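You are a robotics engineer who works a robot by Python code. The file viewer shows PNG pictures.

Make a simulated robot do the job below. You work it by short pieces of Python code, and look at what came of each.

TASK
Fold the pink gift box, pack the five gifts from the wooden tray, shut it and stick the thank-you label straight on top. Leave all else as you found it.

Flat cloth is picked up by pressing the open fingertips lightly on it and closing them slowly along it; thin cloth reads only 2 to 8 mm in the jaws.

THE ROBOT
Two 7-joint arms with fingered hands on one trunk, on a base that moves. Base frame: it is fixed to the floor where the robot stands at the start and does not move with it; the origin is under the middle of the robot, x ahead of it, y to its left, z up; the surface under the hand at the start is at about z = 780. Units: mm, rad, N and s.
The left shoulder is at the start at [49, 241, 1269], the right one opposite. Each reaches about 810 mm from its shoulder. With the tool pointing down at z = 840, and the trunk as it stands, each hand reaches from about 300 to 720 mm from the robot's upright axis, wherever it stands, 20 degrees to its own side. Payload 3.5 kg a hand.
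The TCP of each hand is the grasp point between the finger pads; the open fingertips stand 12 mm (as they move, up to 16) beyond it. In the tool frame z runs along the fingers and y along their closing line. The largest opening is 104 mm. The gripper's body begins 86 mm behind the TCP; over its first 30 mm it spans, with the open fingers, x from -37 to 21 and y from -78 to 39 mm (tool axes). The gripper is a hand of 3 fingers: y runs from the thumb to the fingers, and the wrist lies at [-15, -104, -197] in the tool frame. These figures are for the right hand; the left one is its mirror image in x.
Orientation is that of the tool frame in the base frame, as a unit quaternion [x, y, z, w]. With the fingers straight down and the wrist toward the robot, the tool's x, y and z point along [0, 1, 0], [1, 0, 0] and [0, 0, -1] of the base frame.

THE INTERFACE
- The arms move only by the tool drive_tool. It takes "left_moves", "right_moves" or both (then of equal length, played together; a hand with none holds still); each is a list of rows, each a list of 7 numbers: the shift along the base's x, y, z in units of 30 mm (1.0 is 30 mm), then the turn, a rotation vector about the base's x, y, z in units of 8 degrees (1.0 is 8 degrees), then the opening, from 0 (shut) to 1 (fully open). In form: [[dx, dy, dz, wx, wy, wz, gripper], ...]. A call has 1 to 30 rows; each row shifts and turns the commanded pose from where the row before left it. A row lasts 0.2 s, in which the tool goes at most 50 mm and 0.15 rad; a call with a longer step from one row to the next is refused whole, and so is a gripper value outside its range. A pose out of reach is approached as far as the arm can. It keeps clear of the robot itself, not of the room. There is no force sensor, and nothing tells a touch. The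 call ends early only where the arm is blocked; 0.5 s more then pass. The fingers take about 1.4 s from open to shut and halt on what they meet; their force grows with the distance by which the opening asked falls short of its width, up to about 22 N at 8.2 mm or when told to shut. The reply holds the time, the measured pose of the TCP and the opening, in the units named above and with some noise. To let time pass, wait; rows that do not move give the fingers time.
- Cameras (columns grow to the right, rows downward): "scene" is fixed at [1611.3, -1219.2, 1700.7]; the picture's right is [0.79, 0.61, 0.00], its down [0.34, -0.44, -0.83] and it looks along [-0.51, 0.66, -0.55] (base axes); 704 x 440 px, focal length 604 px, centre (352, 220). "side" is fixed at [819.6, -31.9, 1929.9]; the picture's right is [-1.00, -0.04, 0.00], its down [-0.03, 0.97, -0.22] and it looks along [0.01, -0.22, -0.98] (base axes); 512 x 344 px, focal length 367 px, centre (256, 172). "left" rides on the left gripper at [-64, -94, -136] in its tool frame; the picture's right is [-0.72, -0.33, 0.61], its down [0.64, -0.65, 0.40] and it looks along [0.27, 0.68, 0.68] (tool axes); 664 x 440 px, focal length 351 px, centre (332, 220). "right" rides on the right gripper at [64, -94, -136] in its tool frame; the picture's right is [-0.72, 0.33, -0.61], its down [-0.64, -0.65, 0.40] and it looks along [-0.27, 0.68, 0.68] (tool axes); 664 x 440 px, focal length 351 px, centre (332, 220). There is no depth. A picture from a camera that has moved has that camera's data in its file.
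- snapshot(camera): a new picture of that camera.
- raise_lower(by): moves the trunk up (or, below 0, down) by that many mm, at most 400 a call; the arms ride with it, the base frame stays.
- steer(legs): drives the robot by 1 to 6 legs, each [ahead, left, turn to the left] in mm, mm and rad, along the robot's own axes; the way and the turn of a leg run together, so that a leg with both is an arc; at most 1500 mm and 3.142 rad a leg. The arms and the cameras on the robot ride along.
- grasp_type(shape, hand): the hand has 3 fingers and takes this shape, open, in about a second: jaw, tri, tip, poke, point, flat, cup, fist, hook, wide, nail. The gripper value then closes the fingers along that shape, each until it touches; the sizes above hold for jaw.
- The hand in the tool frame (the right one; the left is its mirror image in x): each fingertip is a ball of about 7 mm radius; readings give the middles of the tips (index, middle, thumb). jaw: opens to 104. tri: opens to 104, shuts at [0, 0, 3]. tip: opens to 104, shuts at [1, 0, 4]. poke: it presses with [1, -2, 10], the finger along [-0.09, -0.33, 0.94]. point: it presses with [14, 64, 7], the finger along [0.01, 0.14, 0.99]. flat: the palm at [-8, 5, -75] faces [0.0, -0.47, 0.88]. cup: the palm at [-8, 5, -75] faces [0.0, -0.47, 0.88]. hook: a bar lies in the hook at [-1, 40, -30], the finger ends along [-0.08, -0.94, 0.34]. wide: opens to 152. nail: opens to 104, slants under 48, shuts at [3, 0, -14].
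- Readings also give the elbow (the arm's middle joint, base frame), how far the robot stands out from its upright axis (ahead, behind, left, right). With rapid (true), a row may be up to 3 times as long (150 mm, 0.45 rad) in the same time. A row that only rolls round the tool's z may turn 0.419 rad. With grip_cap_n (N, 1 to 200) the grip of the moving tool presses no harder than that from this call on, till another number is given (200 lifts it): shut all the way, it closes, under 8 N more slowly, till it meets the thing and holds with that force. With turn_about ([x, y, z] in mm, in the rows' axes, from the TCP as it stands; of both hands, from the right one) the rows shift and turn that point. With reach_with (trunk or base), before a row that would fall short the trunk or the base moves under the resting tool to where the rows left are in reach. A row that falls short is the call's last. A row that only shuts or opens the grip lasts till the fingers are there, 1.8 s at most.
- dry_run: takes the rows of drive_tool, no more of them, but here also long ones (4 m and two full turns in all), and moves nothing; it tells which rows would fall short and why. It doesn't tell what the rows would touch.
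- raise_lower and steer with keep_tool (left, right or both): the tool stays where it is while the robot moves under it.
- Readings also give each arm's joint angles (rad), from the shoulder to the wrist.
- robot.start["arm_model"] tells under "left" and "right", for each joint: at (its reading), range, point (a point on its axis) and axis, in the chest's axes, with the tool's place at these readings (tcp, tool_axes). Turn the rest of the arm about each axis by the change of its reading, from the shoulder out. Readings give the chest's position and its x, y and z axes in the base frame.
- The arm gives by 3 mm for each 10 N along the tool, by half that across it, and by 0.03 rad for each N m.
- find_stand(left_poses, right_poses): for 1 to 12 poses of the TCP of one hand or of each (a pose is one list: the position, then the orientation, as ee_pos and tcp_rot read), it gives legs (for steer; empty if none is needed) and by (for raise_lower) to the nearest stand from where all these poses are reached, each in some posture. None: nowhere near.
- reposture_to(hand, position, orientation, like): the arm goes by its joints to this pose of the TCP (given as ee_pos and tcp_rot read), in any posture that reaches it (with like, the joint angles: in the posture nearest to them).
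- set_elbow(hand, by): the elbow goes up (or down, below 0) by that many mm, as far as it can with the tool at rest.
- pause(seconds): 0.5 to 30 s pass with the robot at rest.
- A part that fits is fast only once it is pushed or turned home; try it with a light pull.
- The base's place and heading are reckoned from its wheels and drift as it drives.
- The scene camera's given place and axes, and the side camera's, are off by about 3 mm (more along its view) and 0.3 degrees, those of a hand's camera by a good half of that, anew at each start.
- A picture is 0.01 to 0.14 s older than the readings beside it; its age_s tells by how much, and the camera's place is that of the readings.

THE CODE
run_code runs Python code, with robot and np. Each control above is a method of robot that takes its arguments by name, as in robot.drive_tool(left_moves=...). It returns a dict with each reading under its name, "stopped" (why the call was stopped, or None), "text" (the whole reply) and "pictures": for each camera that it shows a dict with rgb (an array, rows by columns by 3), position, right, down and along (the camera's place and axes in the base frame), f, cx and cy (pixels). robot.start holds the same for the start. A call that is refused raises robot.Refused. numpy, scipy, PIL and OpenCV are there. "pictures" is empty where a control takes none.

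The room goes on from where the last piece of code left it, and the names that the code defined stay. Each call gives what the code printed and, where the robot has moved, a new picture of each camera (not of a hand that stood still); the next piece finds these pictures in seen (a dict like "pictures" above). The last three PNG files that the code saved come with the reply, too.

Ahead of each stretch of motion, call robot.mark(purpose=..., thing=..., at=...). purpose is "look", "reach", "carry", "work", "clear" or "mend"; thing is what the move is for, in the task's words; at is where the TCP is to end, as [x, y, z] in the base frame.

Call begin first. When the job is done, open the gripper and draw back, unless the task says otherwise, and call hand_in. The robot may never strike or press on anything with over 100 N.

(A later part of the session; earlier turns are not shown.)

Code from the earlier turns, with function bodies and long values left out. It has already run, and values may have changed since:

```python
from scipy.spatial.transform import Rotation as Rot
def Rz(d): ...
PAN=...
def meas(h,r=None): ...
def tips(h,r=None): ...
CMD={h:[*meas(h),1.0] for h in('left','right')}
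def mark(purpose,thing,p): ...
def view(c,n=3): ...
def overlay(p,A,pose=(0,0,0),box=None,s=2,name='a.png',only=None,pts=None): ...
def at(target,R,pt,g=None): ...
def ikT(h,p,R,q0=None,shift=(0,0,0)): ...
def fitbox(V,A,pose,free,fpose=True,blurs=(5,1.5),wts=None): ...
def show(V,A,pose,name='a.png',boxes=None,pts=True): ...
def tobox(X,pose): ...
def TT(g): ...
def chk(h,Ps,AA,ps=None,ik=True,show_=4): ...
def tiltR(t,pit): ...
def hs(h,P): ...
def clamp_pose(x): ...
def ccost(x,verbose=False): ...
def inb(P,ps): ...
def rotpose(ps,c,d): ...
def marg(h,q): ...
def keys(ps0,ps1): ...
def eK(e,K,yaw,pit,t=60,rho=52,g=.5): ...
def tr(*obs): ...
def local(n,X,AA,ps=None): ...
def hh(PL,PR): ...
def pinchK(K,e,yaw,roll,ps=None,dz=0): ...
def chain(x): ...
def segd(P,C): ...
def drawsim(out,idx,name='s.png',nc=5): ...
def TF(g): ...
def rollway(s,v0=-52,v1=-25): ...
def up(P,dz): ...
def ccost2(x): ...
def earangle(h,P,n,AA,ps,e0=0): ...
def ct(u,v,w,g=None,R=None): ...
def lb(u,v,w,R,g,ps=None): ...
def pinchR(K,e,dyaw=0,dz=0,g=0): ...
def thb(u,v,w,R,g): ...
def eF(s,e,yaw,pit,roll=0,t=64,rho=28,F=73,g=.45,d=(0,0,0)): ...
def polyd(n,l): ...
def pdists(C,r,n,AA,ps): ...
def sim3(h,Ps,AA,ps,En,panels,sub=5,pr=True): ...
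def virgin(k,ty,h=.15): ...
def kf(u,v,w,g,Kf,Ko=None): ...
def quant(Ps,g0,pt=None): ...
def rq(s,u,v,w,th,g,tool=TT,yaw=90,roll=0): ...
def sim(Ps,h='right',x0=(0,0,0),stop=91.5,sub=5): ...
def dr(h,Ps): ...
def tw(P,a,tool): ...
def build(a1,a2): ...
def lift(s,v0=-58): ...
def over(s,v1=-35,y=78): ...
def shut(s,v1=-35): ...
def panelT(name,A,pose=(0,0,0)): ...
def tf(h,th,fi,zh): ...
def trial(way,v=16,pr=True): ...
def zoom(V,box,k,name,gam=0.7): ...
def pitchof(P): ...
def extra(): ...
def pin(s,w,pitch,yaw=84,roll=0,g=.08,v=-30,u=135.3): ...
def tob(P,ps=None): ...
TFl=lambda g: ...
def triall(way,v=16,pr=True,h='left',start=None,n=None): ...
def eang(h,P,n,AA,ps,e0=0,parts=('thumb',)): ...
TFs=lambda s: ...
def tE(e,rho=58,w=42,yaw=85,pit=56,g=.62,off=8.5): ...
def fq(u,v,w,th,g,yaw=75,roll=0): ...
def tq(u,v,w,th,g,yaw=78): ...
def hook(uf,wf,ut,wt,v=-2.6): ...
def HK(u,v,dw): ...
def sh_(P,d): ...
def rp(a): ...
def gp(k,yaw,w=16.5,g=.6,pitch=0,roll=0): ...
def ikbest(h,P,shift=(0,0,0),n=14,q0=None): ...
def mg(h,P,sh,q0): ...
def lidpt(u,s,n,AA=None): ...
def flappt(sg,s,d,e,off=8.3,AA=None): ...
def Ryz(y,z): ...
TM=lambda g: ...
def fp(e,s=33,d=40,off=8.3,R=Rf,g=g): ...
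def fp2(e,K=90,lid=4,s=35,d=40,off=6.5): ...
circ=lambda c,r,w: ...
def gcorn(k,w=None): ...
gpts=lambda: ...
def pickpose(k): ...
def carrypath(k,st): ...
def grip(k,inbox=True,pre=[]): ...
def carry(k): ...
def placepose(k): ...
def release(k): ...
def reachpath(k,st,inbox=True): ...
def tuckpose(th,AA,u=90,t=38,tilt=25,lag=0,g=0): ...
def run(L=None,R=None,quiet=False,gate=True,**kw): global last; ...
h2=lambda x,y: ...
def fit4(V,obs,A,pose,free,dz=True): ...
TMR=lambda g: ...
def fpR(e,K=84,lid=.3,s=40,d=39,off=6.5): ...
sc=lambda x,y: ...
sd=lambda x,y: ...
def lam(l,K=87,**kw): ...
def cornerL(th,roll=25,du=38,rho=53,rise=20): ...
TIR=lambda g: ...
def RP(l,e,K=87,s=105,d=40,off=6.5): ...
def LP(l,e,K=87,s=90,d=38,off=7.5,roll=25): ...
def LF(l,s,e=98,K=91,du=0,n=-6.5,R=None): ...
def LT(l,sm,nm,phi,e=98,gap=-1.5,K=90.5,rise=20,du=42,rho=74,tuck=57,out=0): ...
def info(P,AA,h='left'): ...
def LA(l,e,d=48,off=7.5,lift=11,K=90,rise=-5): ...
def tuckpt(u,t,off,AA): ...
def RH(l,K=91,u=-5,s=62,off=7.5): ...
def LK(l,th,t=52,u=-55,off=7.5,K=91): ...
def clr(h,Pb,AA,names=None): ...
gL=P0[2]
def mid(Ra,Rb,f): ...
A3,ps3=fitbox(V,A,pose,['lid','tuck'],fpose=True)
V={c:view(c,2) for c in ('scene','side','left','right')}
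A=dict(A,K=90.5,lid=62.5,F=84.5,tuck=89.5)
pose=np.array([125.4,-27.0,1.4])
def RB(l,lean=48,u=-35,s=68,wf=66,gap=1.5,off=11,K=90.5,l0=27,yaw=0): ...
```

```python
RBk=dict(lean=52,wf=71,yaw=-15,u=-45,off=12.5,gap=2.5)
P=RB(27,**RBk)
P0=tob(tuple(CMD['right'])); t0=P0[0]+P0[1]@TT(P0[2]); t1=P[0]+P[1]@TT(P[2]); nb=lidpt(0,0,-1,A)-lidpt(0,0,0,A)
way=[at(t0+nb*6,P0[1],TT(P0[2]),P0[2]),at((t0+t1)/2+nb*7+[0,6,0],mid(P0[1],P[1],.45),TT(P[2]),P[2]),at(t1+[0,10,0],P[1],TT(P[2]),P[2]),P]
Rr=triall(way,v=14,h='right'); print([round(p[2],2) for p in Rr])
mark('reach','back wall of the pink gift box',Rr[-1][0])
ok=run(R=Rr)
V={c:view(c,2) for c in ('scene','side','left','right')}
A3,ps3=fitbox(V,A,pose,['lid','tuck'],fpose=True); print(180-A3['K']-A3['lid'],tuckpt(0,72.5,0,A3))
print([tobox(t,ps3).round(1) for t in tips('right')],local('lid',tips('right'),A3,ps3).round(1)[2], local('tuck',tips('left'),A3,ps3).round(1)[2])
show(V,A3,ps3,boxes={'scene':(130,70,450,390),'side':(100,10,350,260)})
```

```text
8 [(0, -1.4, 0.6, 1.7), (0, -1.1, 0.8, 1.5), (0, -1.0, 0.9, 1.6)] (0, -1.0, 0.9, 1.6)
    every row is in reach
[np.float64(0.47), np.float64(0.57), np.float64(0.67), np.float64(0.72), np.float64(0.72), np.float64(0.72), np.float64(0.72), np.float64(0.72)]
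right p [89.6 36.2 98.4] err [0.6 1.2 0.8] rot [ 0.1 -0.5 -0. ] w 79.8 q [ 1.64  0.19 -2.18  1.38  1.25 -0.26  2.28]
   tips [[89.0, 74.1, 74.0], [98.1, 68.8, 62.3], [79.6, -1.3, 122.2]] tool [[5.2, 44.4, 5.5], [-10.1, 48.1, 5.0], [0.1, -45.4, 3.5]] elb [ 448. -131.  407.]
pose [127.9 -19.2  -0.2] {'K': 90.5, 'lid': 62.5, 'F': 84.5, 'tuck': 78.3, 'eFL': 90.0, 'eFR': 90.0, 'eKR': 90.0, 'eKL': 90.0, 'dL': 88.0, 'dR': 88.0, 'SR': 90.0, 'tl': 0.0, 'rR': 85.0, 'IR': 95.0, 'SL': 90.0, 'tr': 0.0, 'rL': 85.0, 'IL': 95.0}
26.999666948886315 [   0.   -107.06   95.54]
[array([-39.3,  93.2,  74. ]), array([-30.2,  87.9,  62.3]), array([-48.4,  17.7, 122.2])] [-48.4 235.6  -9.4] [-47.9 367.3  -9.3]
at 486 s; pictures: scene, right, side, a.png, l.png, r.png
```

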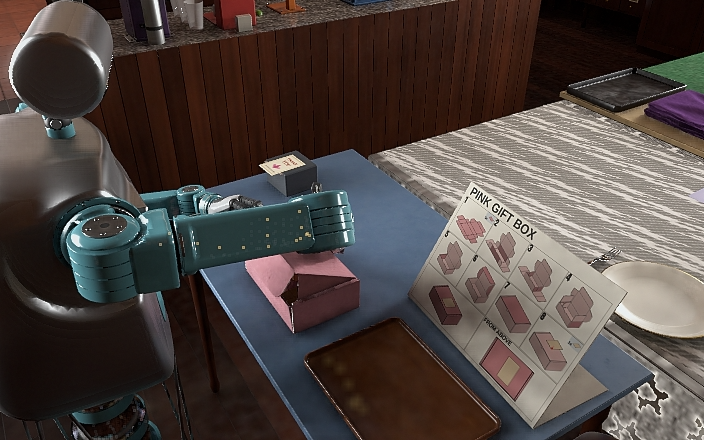

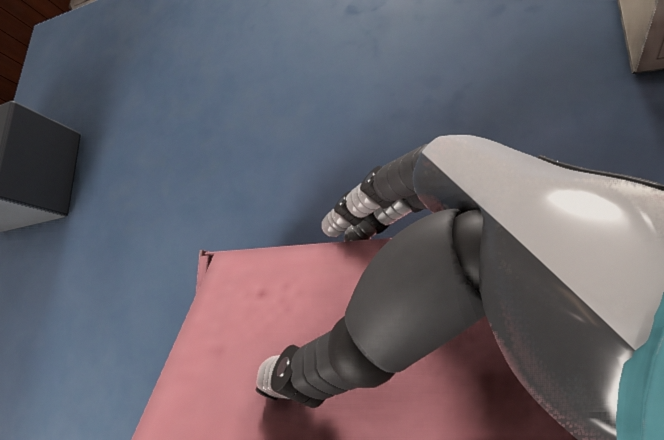

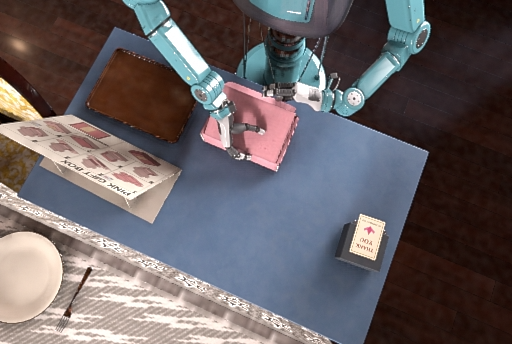

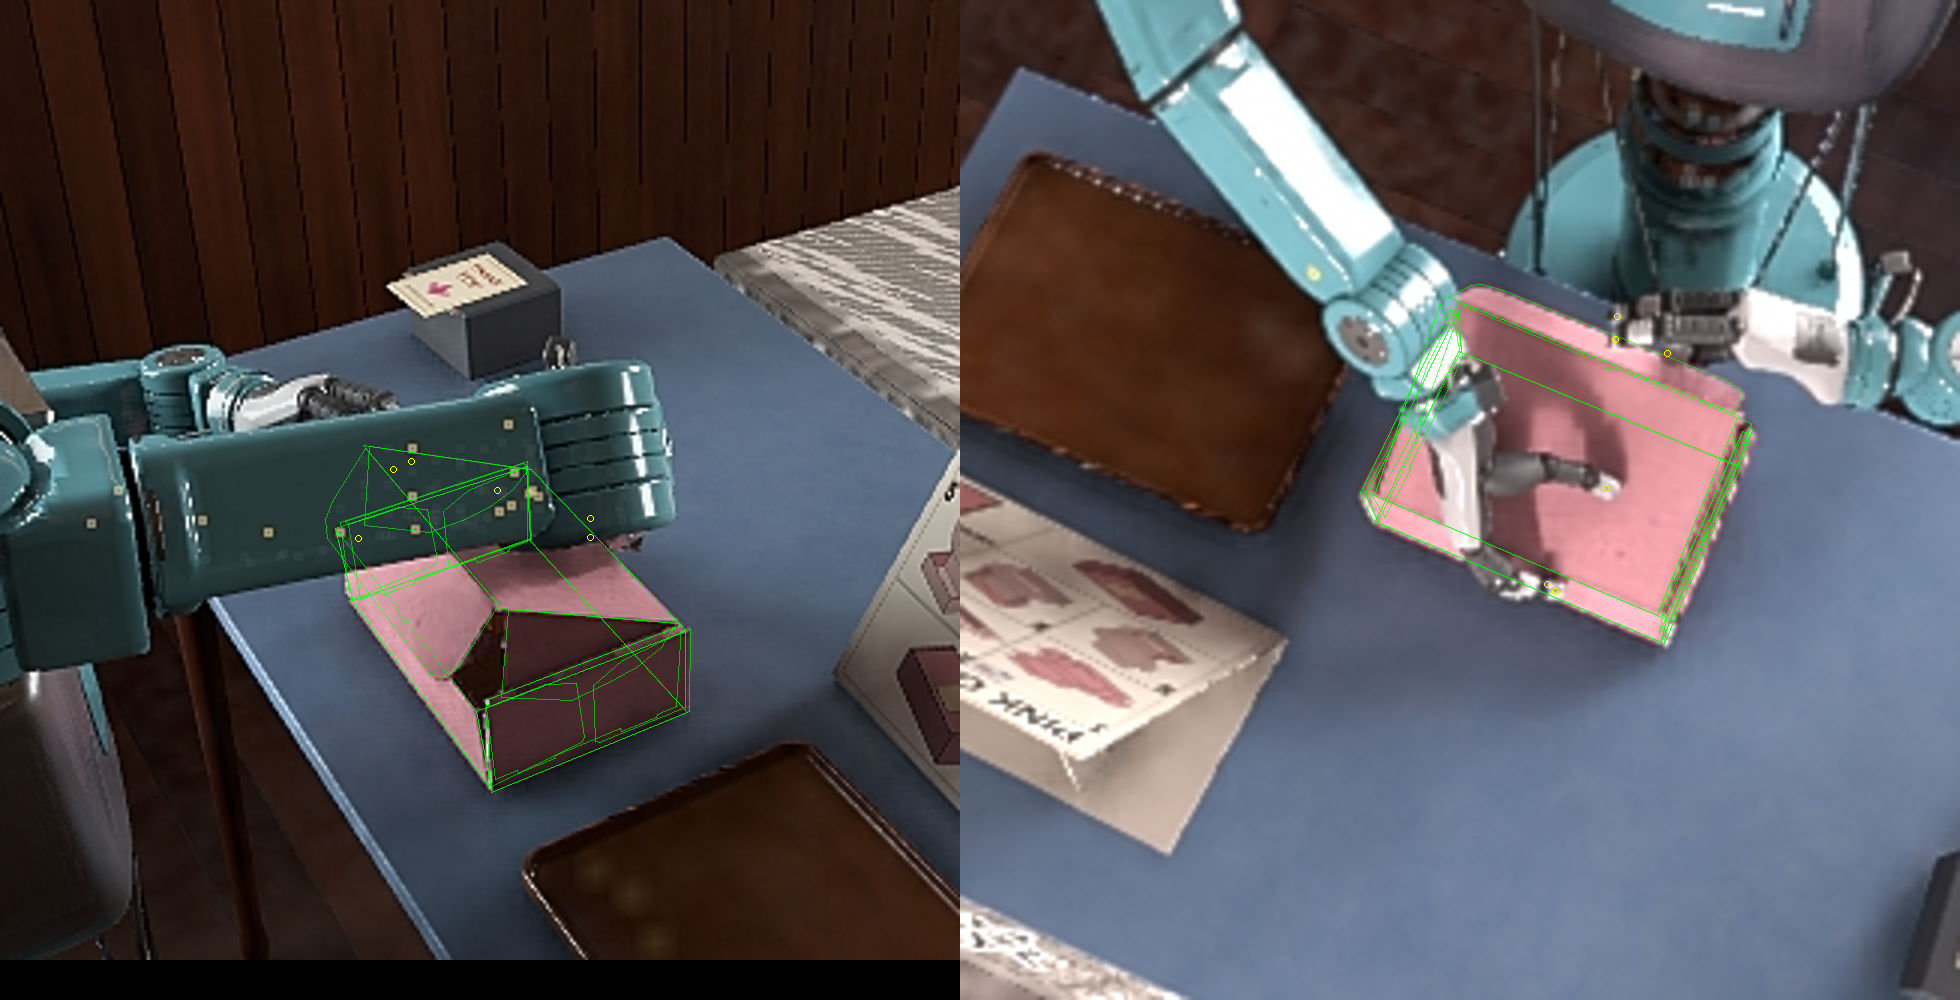

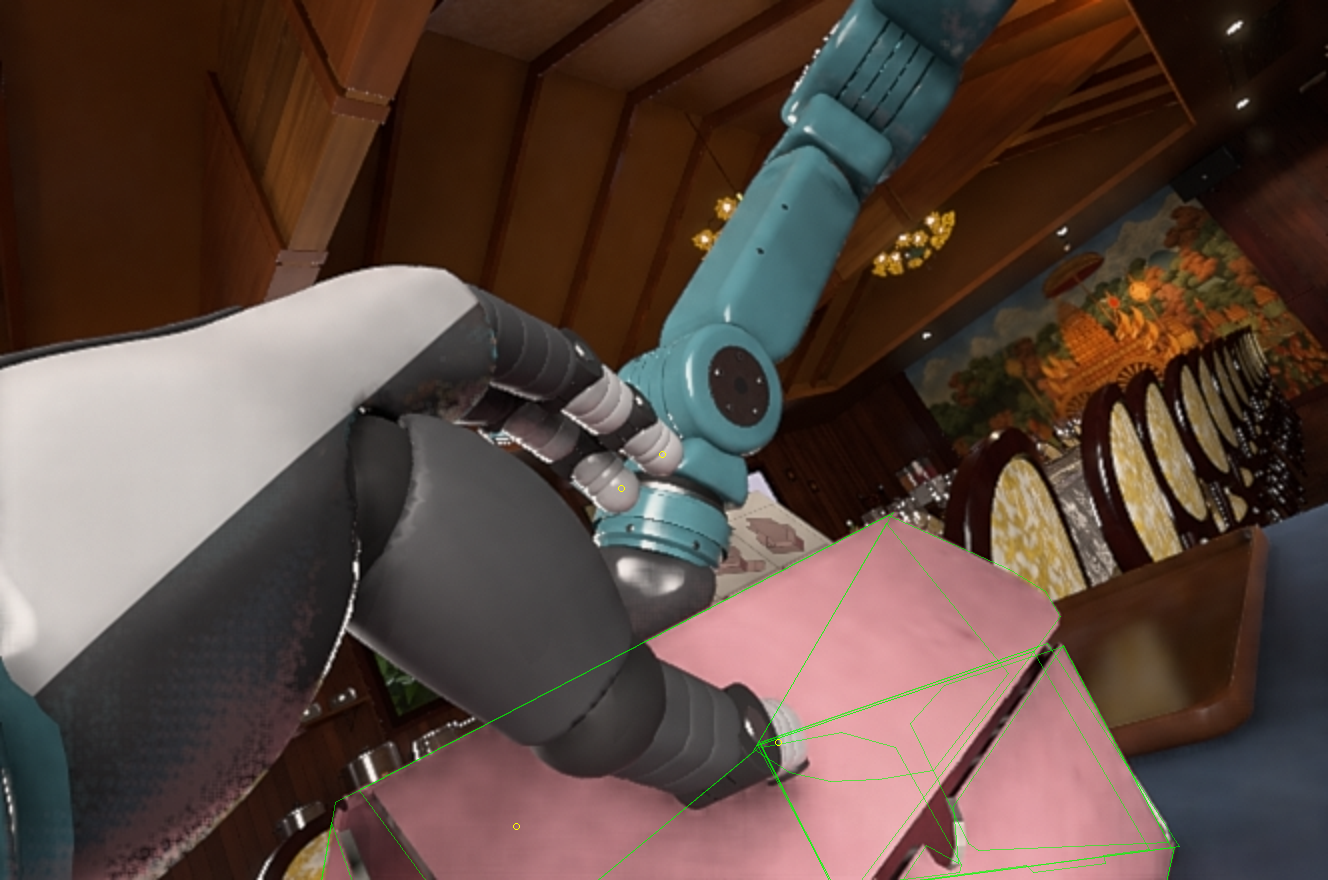

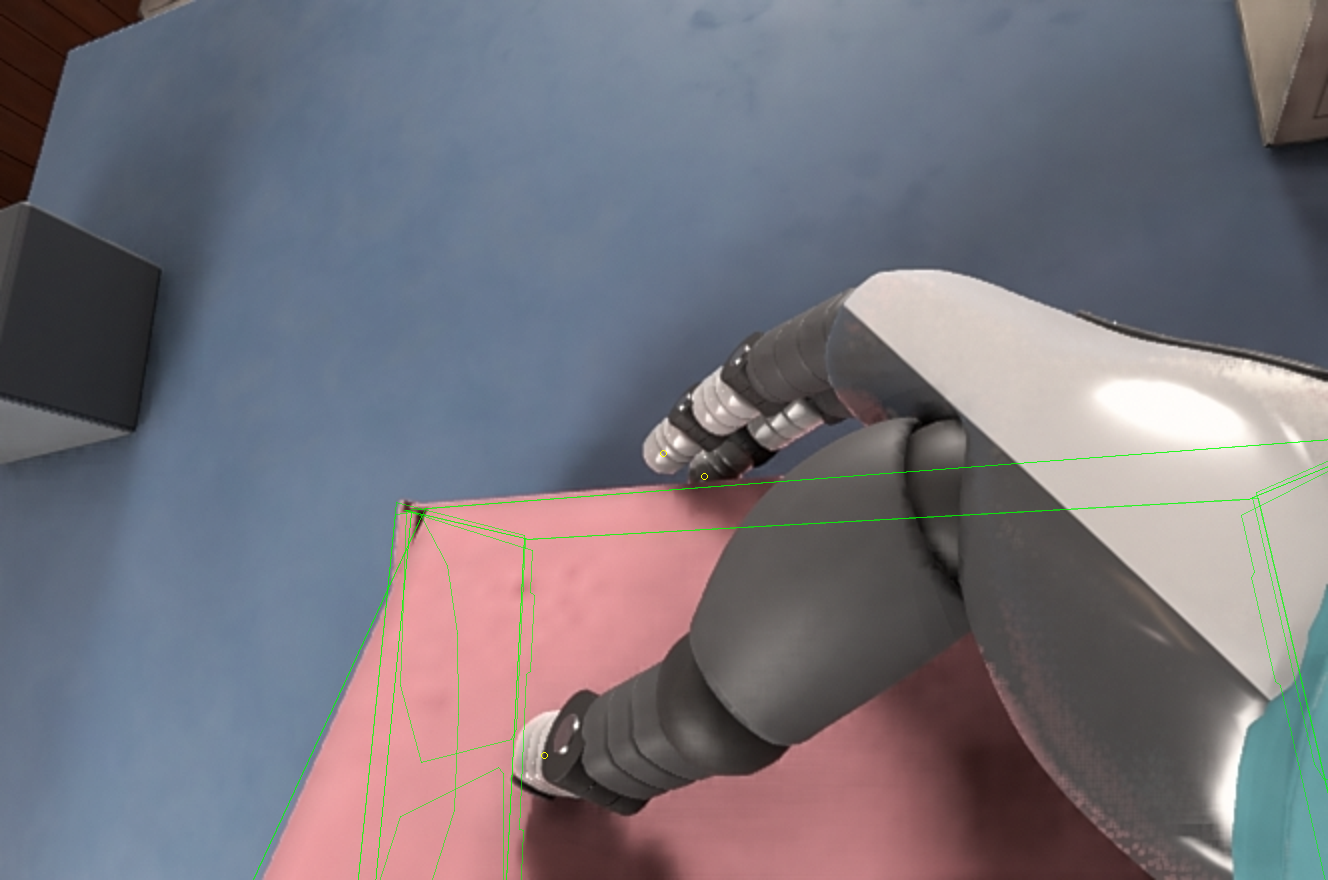

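```python
pose=ps3.copy(); A=dict(A3)
errL=meas('left')[0]-CMD['left'][0]; print(errL)
Lb=tob(tuple(CMD['left'])); RLt=Lb[1].copy()
tl=tobox(tips('left')[2],pose); print(tl, Lb[0]+Lb[1]@TT(gL))
goal=[tuckpt(tl[0],47.3,9.3,lam(l,90.5,tuck=th))-tl+[0,dv,0] for l,th,dv in((28,86,.5),(28.6,93,1),(28.8,99,1.5),(28.8,104,2))]
print(np.round(goal,1))
L0=tuple(CMD['left']); L=[sh_(L0,Rz(pose[2])@d) for d in goal]
R=[sh_(tuple(CMD['right']),(0,0,3.5))]
mark('work','tuck flap of the pink gift box',L[-1][0])
ok=run(L=L,R=R)
V={c:view(c,2) for c in ('scene','side','left','right')}
A3,ps3=fitbox(V,lam(28,90.5,tuck=100),pose,['lid','tuck'],fpose=True); print(180-A3['K']-A3['lid'],tuckpt(0,72.5,0,A3))
print([tobox(t,ps3).round(1) for t in tips('right')],local('lid',tips('right'),A3,ps3).round(1)[2], local('tuck',tips('left'),A3,ps3).round(1)[2])
zoom(V['left'],(420,250,600,440),6,'z1.png',gam=.9)
overlay(V['left'],A3,ps3,(420,250,600,440),6,'z3.png',only=['F','tuck'])
zoom(V['scene'],(235,245,375,345),9,'z2.png',gam=.8)
```

```text
[ 1.96 -1.39  1.41]
[-47.93 -98.57 120.98] [-50.45 -96.2  119.62]
[[ 0.   5.7 -1.6]
 [ 0.  11.1 -3.5]
 [ 0.  15.9 -5.8]
 [ 0.  20.1 -7.8]]
left p [ 92.2 -86.5 151.3] err [ 1.4 -3.1  0.4] rot [-0.3  0.3  0.2] w 70.3 q [ 0.07  0.51 -0.28  1.8   2.25 -0.83 -1.55]
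   tips [[113.2, -79.0, 187.1], [108.0, -63.1, 185.3], [79.1, -99.3, 112.2]] tool [[-6.1, 41.6, 3.3], [10.7, 42.7, 3.9], [-1.1, -43.0, 3.4]] elb [-204. -420.  168.]
right p [ 90.3  32.6 100.8] err [ 1.4 -2.4 -0.3] rot [-0.2 -0.3  0.1] w 75.1 q [ 1.63  0.21 -2.15  1.4   1.25 -0.28  2.26]
   tips [[90.2, 71.0, 77.8], [100.0, 63.0, 65.1], [81.0, -3.6, 124.9]] tool [[6.3, 44.1, 4.1], [-11.5, 46.3, 4.0], [0.6, -44.4, 2.8]] elb [ 455. -128.  403.]
pose [126.7 -24.1  -1.4] {'K': 90.5, 'lid': 62.6, 'F': 84.5, 'tuck': 108.1, 'eFL': 90.0, 'eFR': 90.0, 'eKR': 90.0, 'eKL': 90.0, 'dL': 88.0, 'dR': 88.0, 'SR': 90.0, 'tl': 0.0, 'rR': 85.0, 'IR': 95.0, 'SL': 90.0, 'tr': 0.0, 'rL': 85.0, 'IL': 95.0}
26.89640135340079 [  0.   -72.95  80.23]
[array([-38.7,  94.2,  77.8]), array([-28.7,  86.5,  65.1]), array([-46.1,  19.4, 124.9])] [-46.1 235.3 -12.7] [-45.8 361.4  -8.3]
at 488 s; pictures: scene, right, left, side, z1.png, z3.png, z2.png
```

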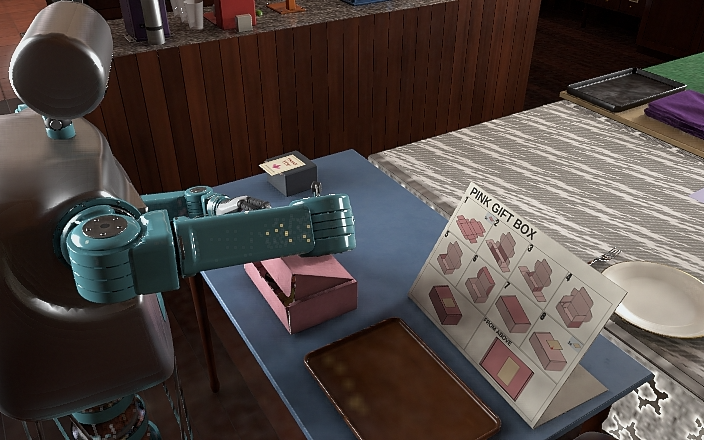

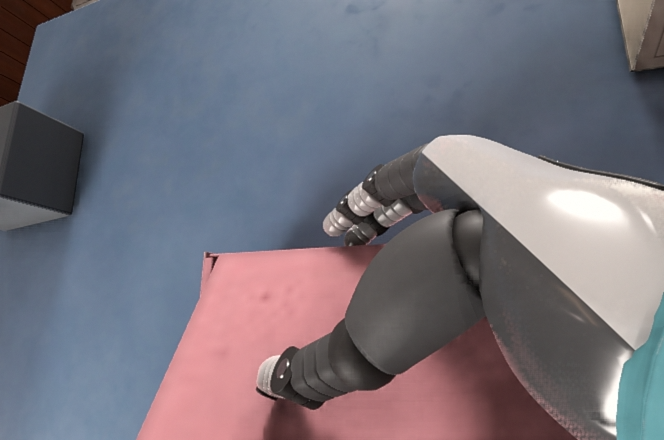

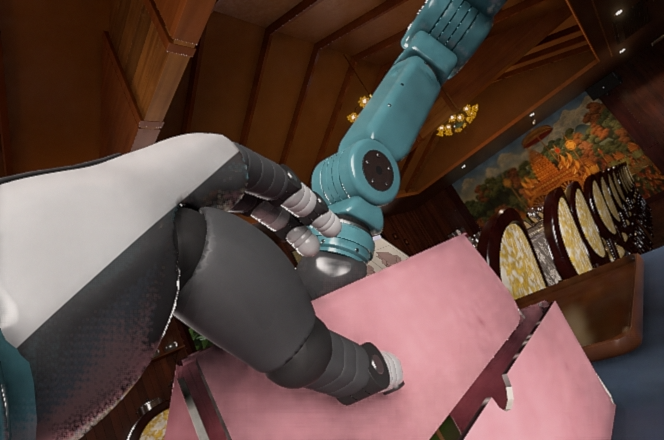

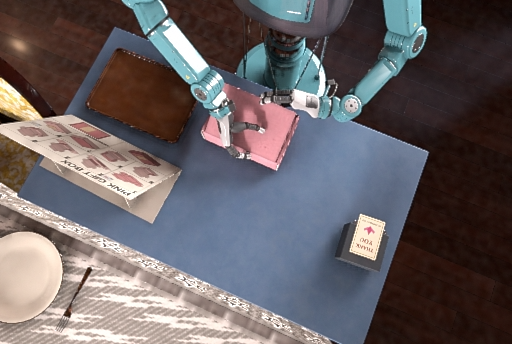

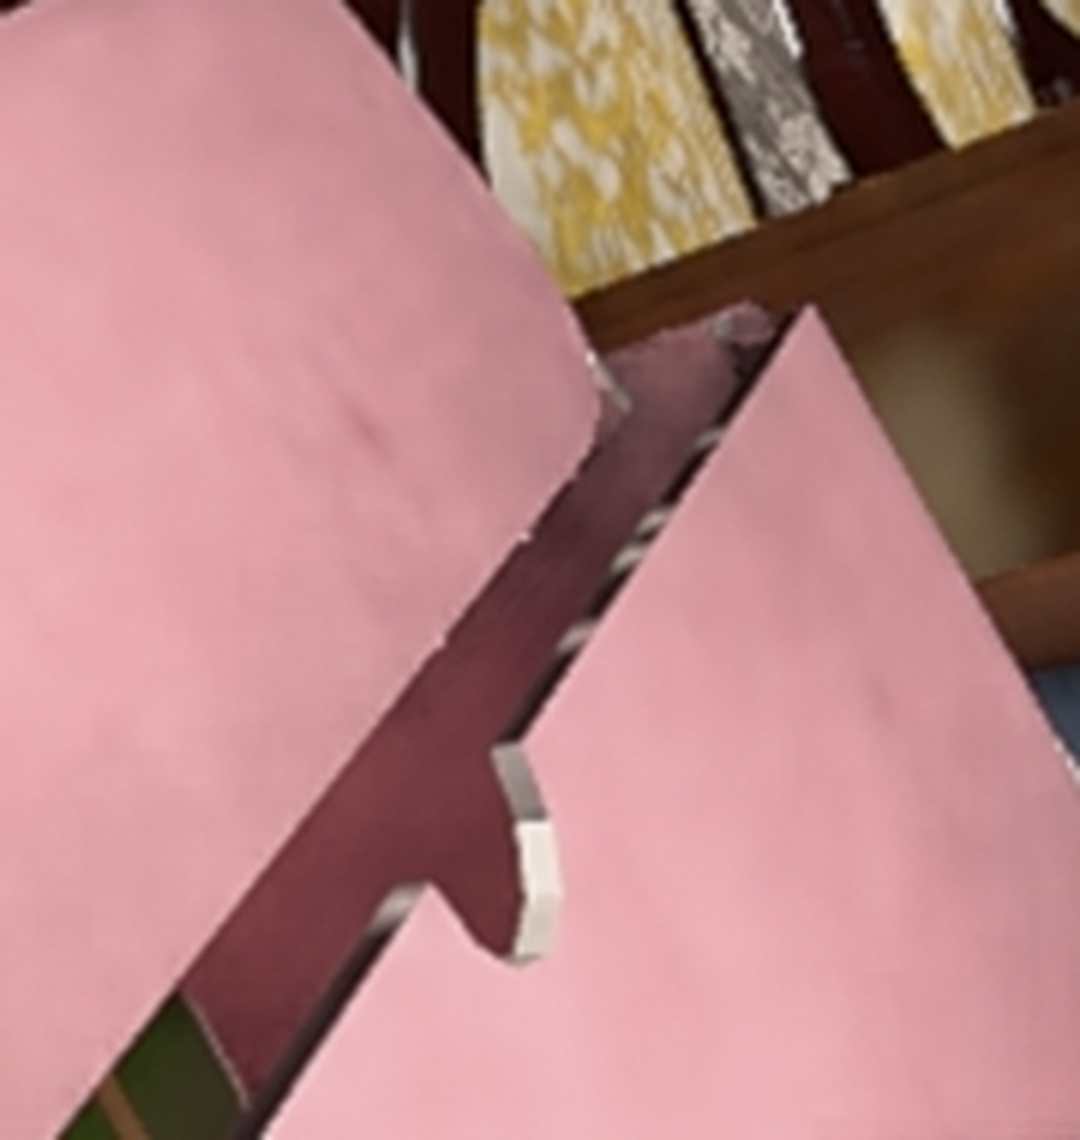

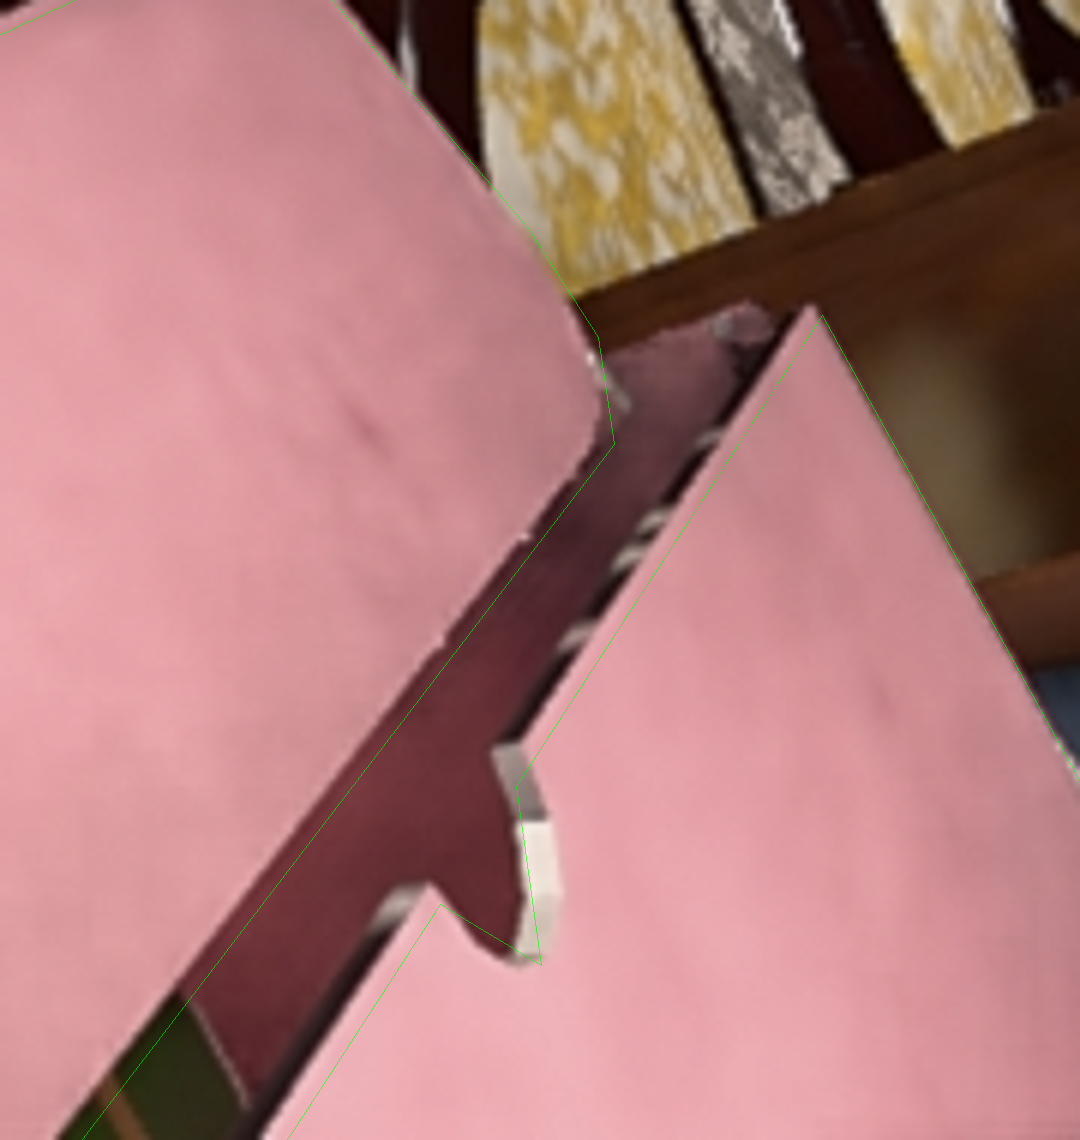

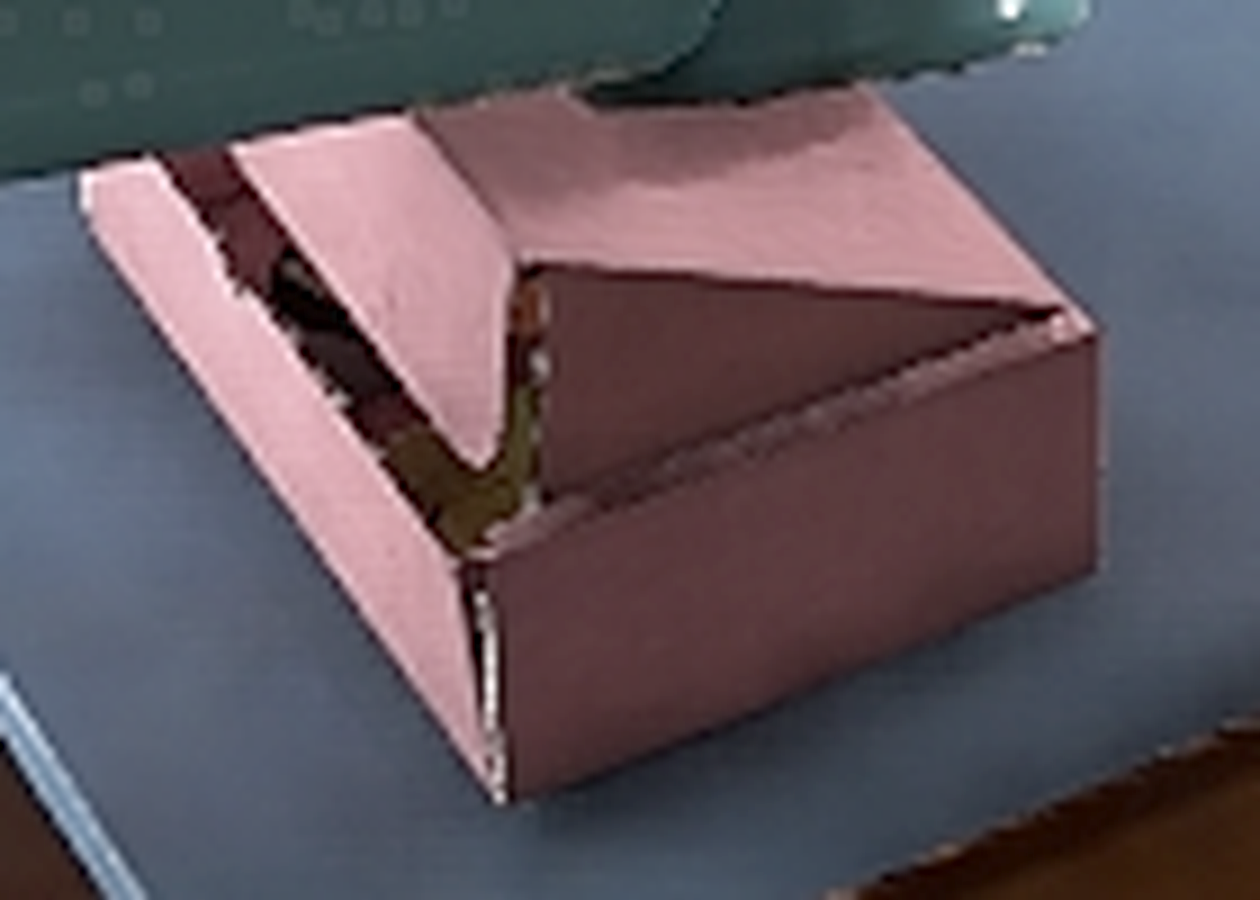

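```python
pose=ps3.copy(); A=dict(A3)
tl=tobox(tips('left')[2],pose); t_=41.4
ref=tuckpt(0,t_,8.3,A)
st=[(25.7,105.5),(24,102.5),(21.5,100)]
goal=[tuckpt(0,t_,8.3,lam(l,90.5,tuck=th))-ref for l,th in st]
print(np.round(goal,1),[tuckpt(0,72.5,0,lam(l,90.5,tuck=th)).round(1) for l,th in st])
L0=tuple(CMD['left']); L=[sh_(L0,Rz(pose[2])@d) for d in goal]
def rotH(P,deg,dv=0,dw=0):
    Pb=tob(P); h=lidpt(0,0,0,A); M=Rot.from_euler('x',deg,degrees=True).as_matrix()
    return inb((h+M@(Pb[0]-h)+[0,dv,dw],M@Pb[1],Pb[2]),pose)
R0=tuple(CMD['right']); R=[rotH(R0,a,dv=-a*.2) for a in (2.4,4.8,7.6)]
for P,(l,th) in zip(R,st): print(local('lid',P[0]+P[1]@TT(P[2])+(tips('right')[2]-R0[0]-R0[1]@TT(R0[2])),lam(l,90.5)).round(1))
print(clr('left',tob(L[-1]),lam(21.5,90.5,tuck=100),['F','lid','tuck'])[:4])
mark('work','lid of the pink gift box',L[-1][0])
ok=run(L=L,R=R)
V={c:view(c,2) for c in ('scene','side','left','right')}
A3,ps3=fitbox(V,lam(21.5,90.5,tuck=100),pose,['lid','tuck'],fpose=True); print(180-A3['K']-A3['lid'],tuckpt(0,72.5,0,A3))
print([tobox(t,ps3).round(1) for t in tips('right')],local('lid',tips('right'),A3,ps3).round(1)[2], local('tuck',tips('left'),A3,ps3).round(1)[2])
zoom(V['left'],(420,220,640,440),5,'z1.png',gam=.9)
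zoom(V['scene'],(235,245,375,345),9,'z2.png',gam=.8)
```

```text
[[  0.   -2.5  -2.6]
 [  0.   -5.3  -6.6]
 [  0.   -8.  -13. ]] [array([  0. , -76.2,  77.5]), array([  0. , -79.8,  73.5]), array([  0. , -82.5,  67.1])]
[-46.1 236.  -11. ]
[-46.1 236.6  -9.9]
[-46.1 237.2  -9.4]
[((np.str_('thumb'), 'tuck'), -5), ((np.str_('thumb'), 'F'), 13), ((np.str_('palm'), 'lid'), 18), ((np.str_('thumb'), 'lid'), 19)]
left p [ 92.8 -94.7 139. ] err [ 2.1 -3.2  1.1] rot [-0.   0.2  0.2] w 71.0 q [ 0.03  0.49 -0.27  1.78  2.25 -0.85 -1.59]
   tips [[113.7, -87.3, 174.9], [108.5, -71.4, 173.1], [78.1, -104.7, 99.9]] tool [[-6.1, 41.6, 3.3], [10.7, 42.7, 3.9], [1.9, -42.8, 2.7]] elb [-200. -428.  163.]
right p [89.3 30.  97.6] err [ 0.4 -0.9 -0.3] rot [-0.5 -0.2 -0. ] w 74.9 q [ 1.5   0.29 -1.97  1.48  0.78 -0.41  2.47]
   tips [[89.2, 70.9, 79.7], [98.7, 62.9, 67.1], [78.3, -10.2, 118.7]] tool [[6.3, 44.1, 4.1], [-11.4, 44.3, 3.9], [2.2, -46.5, 3.3]] elb [ 471. -137.  367.]
pose [126.5 -24.2  -1.5] {'K': 90.5, 'lid': 67.0, 'F': 84.5, 'tuck': 103.9, 'eFL': 90.0, 'eFR': 90.0, 'eKR': 90.0, 'eKL': 90.0, 'dL': 88.0, 'dR': 88.0, 'SR': 90.0, 'tl': 0.0, 'rR': 85.0, 'IR': 95.0, 'SL': 90.0, 'tr': 0.0, 'rL': 85.0, 'IL': 95.0}
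22.46097883838567 [  0.   -77.82  68.93]
[array([-39.7,  94.2,  79.7]), array([-30. ,  86.4,  67.1]), array([-48.5,  12.8, 118.7])] [-48.5 237.8 -10.3] [-46.3 362.4  -8.4]
at 489 s; pictures: scene, right, left, side, z1.png, z2.png
```

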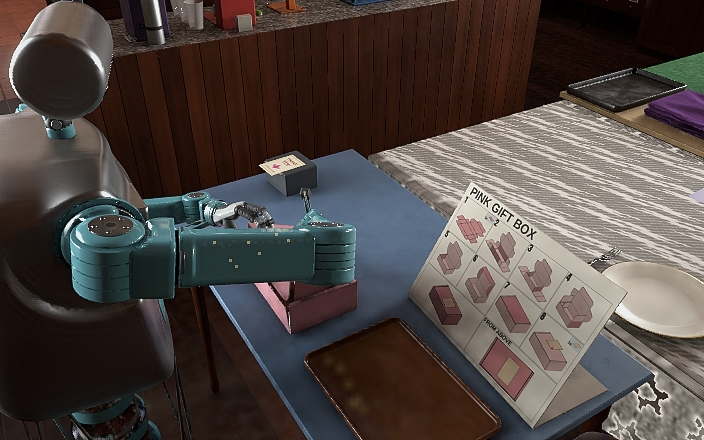

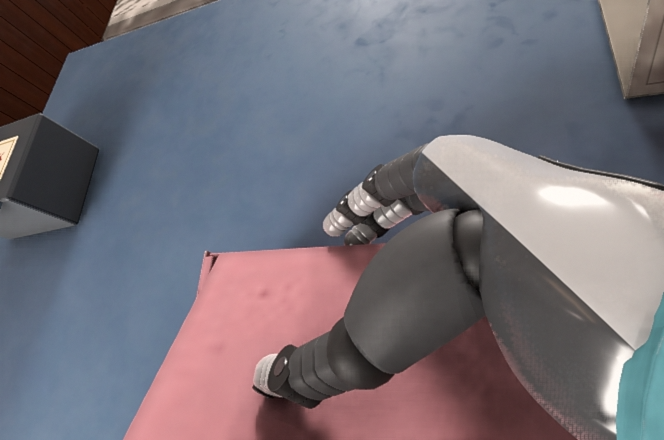

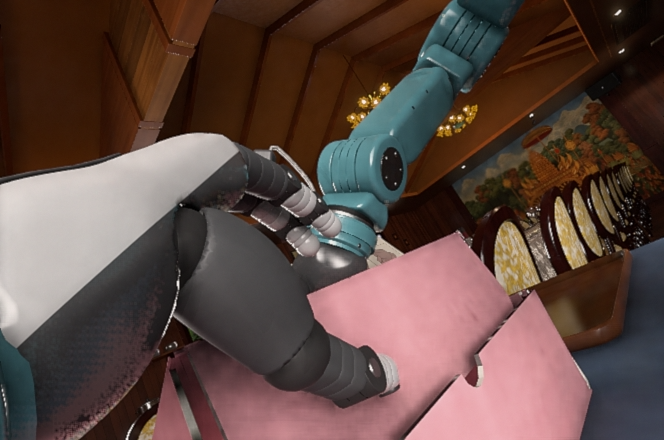

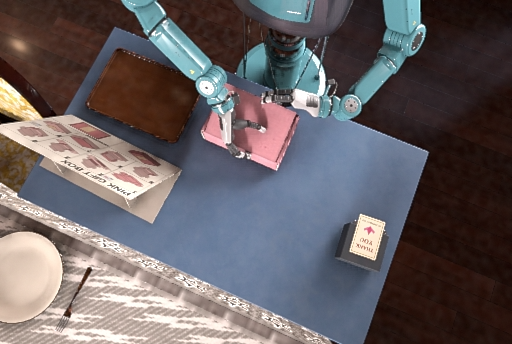

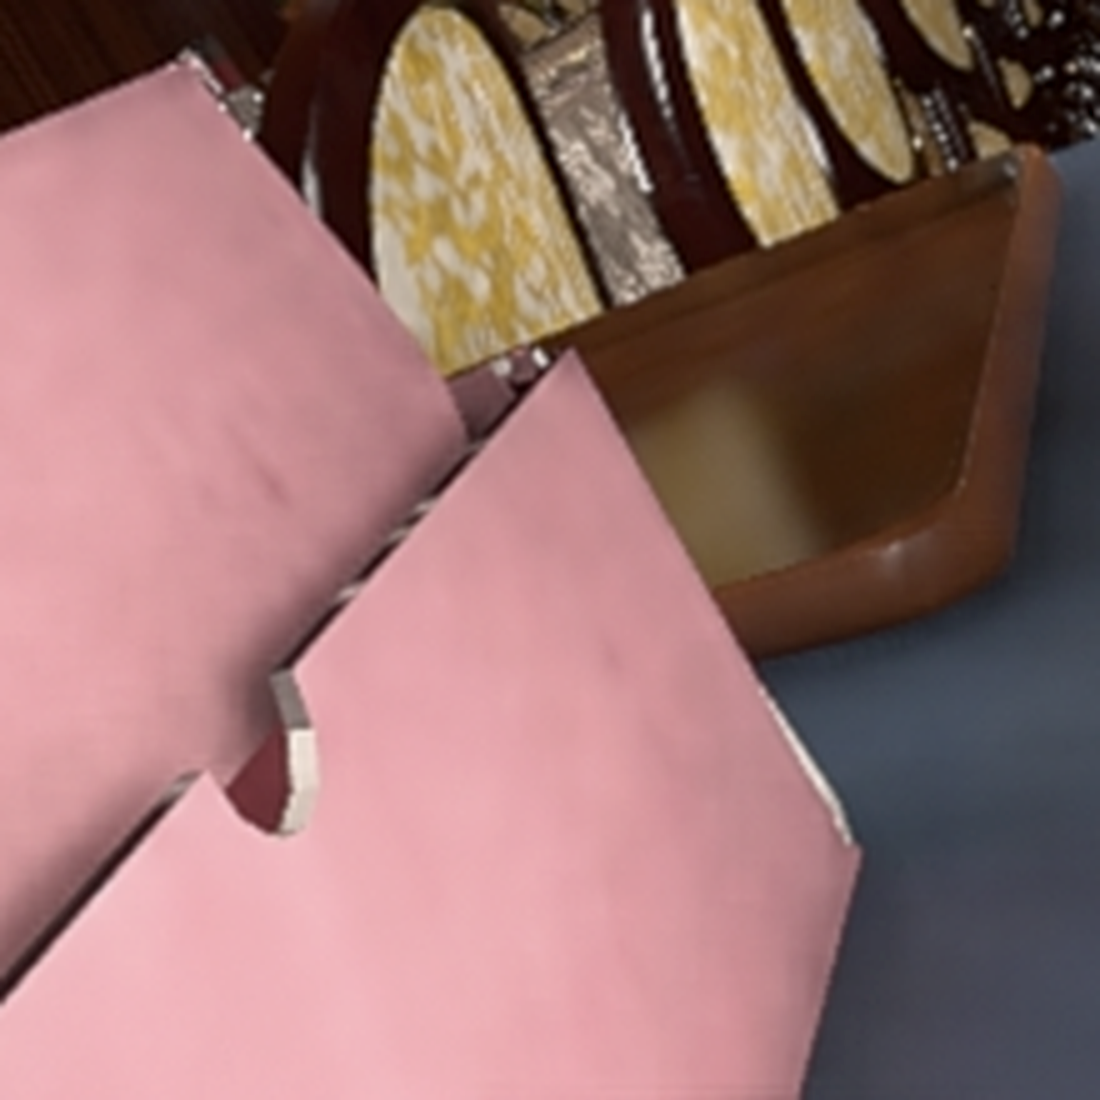

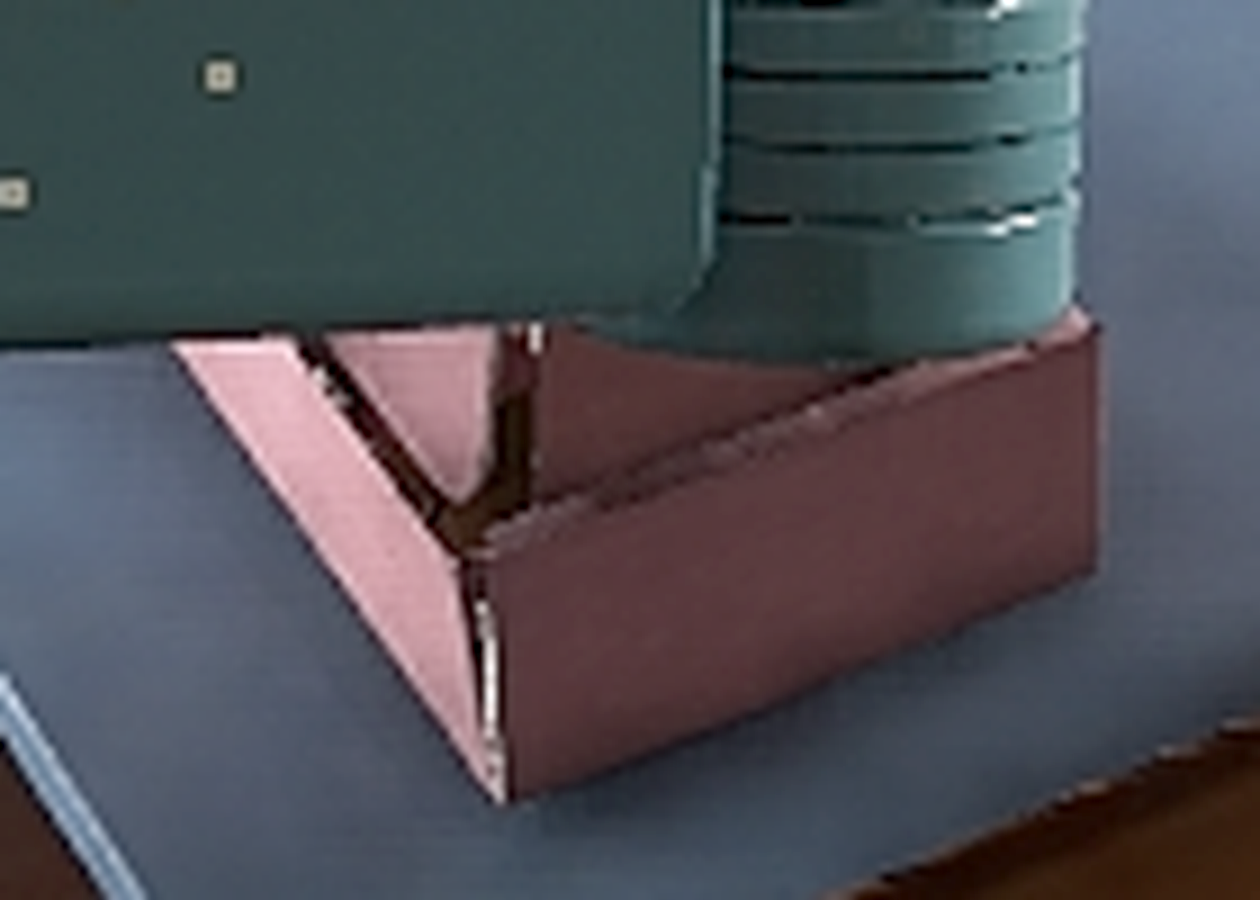

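```python
pose=ps3.copy(); A=dict(A3)
L0=tuple(CMD['left']); R0=tuple(CMD['right'])
L=[sh_(L0,Rz(pose[2])@np.array(d)) for d in ((0,-5,-4),(0,-12,-3),(-6,-24,3),(-14,-33,10))]
R=[rotH(R0,a) for a in (2.8,4,6,9,12,13.5)]
print([clr('left',tob(P),lam(20,90.5,tuck=97),['F','lid','tuck'])[:2] for P in L])
print(dr('right',[rotH(R0,a) for a in (4,8,12,16,20,26)]), clr('right',tob(rotH(R0,25)),lam(-1,90.5),['lid','K','SR']))
mark('work','lid of the pink gift box',R[-1][0])
ok=run(L=L,R=R)
V={c:view(c,2) for c in ('scene','side','left','right')}
A3,ps3=fitbox(V,lam(10,90.5,tuck=94),pose,['lid'],fpose=True); print(180-A3['K']-A3['lid'],tuckpt(0,72.5,0,A3))
print([tobox(t,ps3).round(1) for t in tips('right')],local('lid',tips('right'),A3,ps3).round(1)[2])
zoom(V['scene'],(235,245,375,345),9,'z2.png',gam=.8)
```

```text
[[((np.str_('thumb'), 'tuck'), -3), ((np.str_('thumb'), 'F'), 7)], [((np.str_('thumb'), 'tuck'), 4), ((np.str_('thumb'), 'F'), 8)], [((np.str_('thumb'), 'tuck'), 17), ((np.str_('thumb'), 'F'), 18)], []]
every row is in reach [((np.str_('thumb'), 'lid'), -3), ((np.str_('fing'), 'K'), 3), ((np.str_('fing'), 'lid'), 5), ((np.str_('palm'), 'lid'), 20)]
left p [  76.7 -124.7  149.6] err [ 0.9 -0.5  1.7] rot [0.1 0.3 0.3] w 70.7 q [-0.09  0.54 -0.2   1.9   2.27 -0.86 -1.59]
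   tips [[97.6, -117.3, 185.5], [92.4, -101.4, 183.8], [63.4, -136.2, 110.7]] tool [[-6.1, 41.6, 3.3], [10.7, 42.7, 3.9], [-0.1, -42.6, 3.3]] elb [-209. -461.  177.]
right p [89.3 25.6 92.2] err [ 0.5 -1.6  1.1] rot [-0.6 -0.2  0. ] w 72.7 q [ 1.26  0.35 -1.76  1.57  0.27 -0.58  2.54]
   tips [[89.2, 69.7, 84.2], [98.0, 64.5, 70.4], [79.7, -17.7, 101.1]] tool [[6.3, 44.1, 4.1], [-10.9, 43.8, 4.5], [-0.2, -45.2, 3.4]] elb [ 496. -167.  312.]
pose [128.1 -24.9  -1.7] {'K': 90.5, 'lid': 78.7, 'F': 84.5, 'tuck': 94.0, 'eFL': 90.0, 'eFR': 90.0, 'eKR': 90.0, 'eKL': 90.0, 'dL': 88.0, 'dR': 88.0, 'SR': 90.0, 'tl': 0.0, 'rR': 85.0, 'IR': 95.0, 'SL': 90.0, 'tr': 0.0, 'rL': 85.0, 'IL': 95.0}
10.776473261826013 [  0.   -84.92  37.42]
[array([-41.6,  93.4,  84.2]), array([-32.7,  88.4,  70.4]), array([-48.6,   5.7, 101.1])] [-48.6 237.8  -7.2]
at 491 s; pictures: scene, right, left, side, z2.png
```

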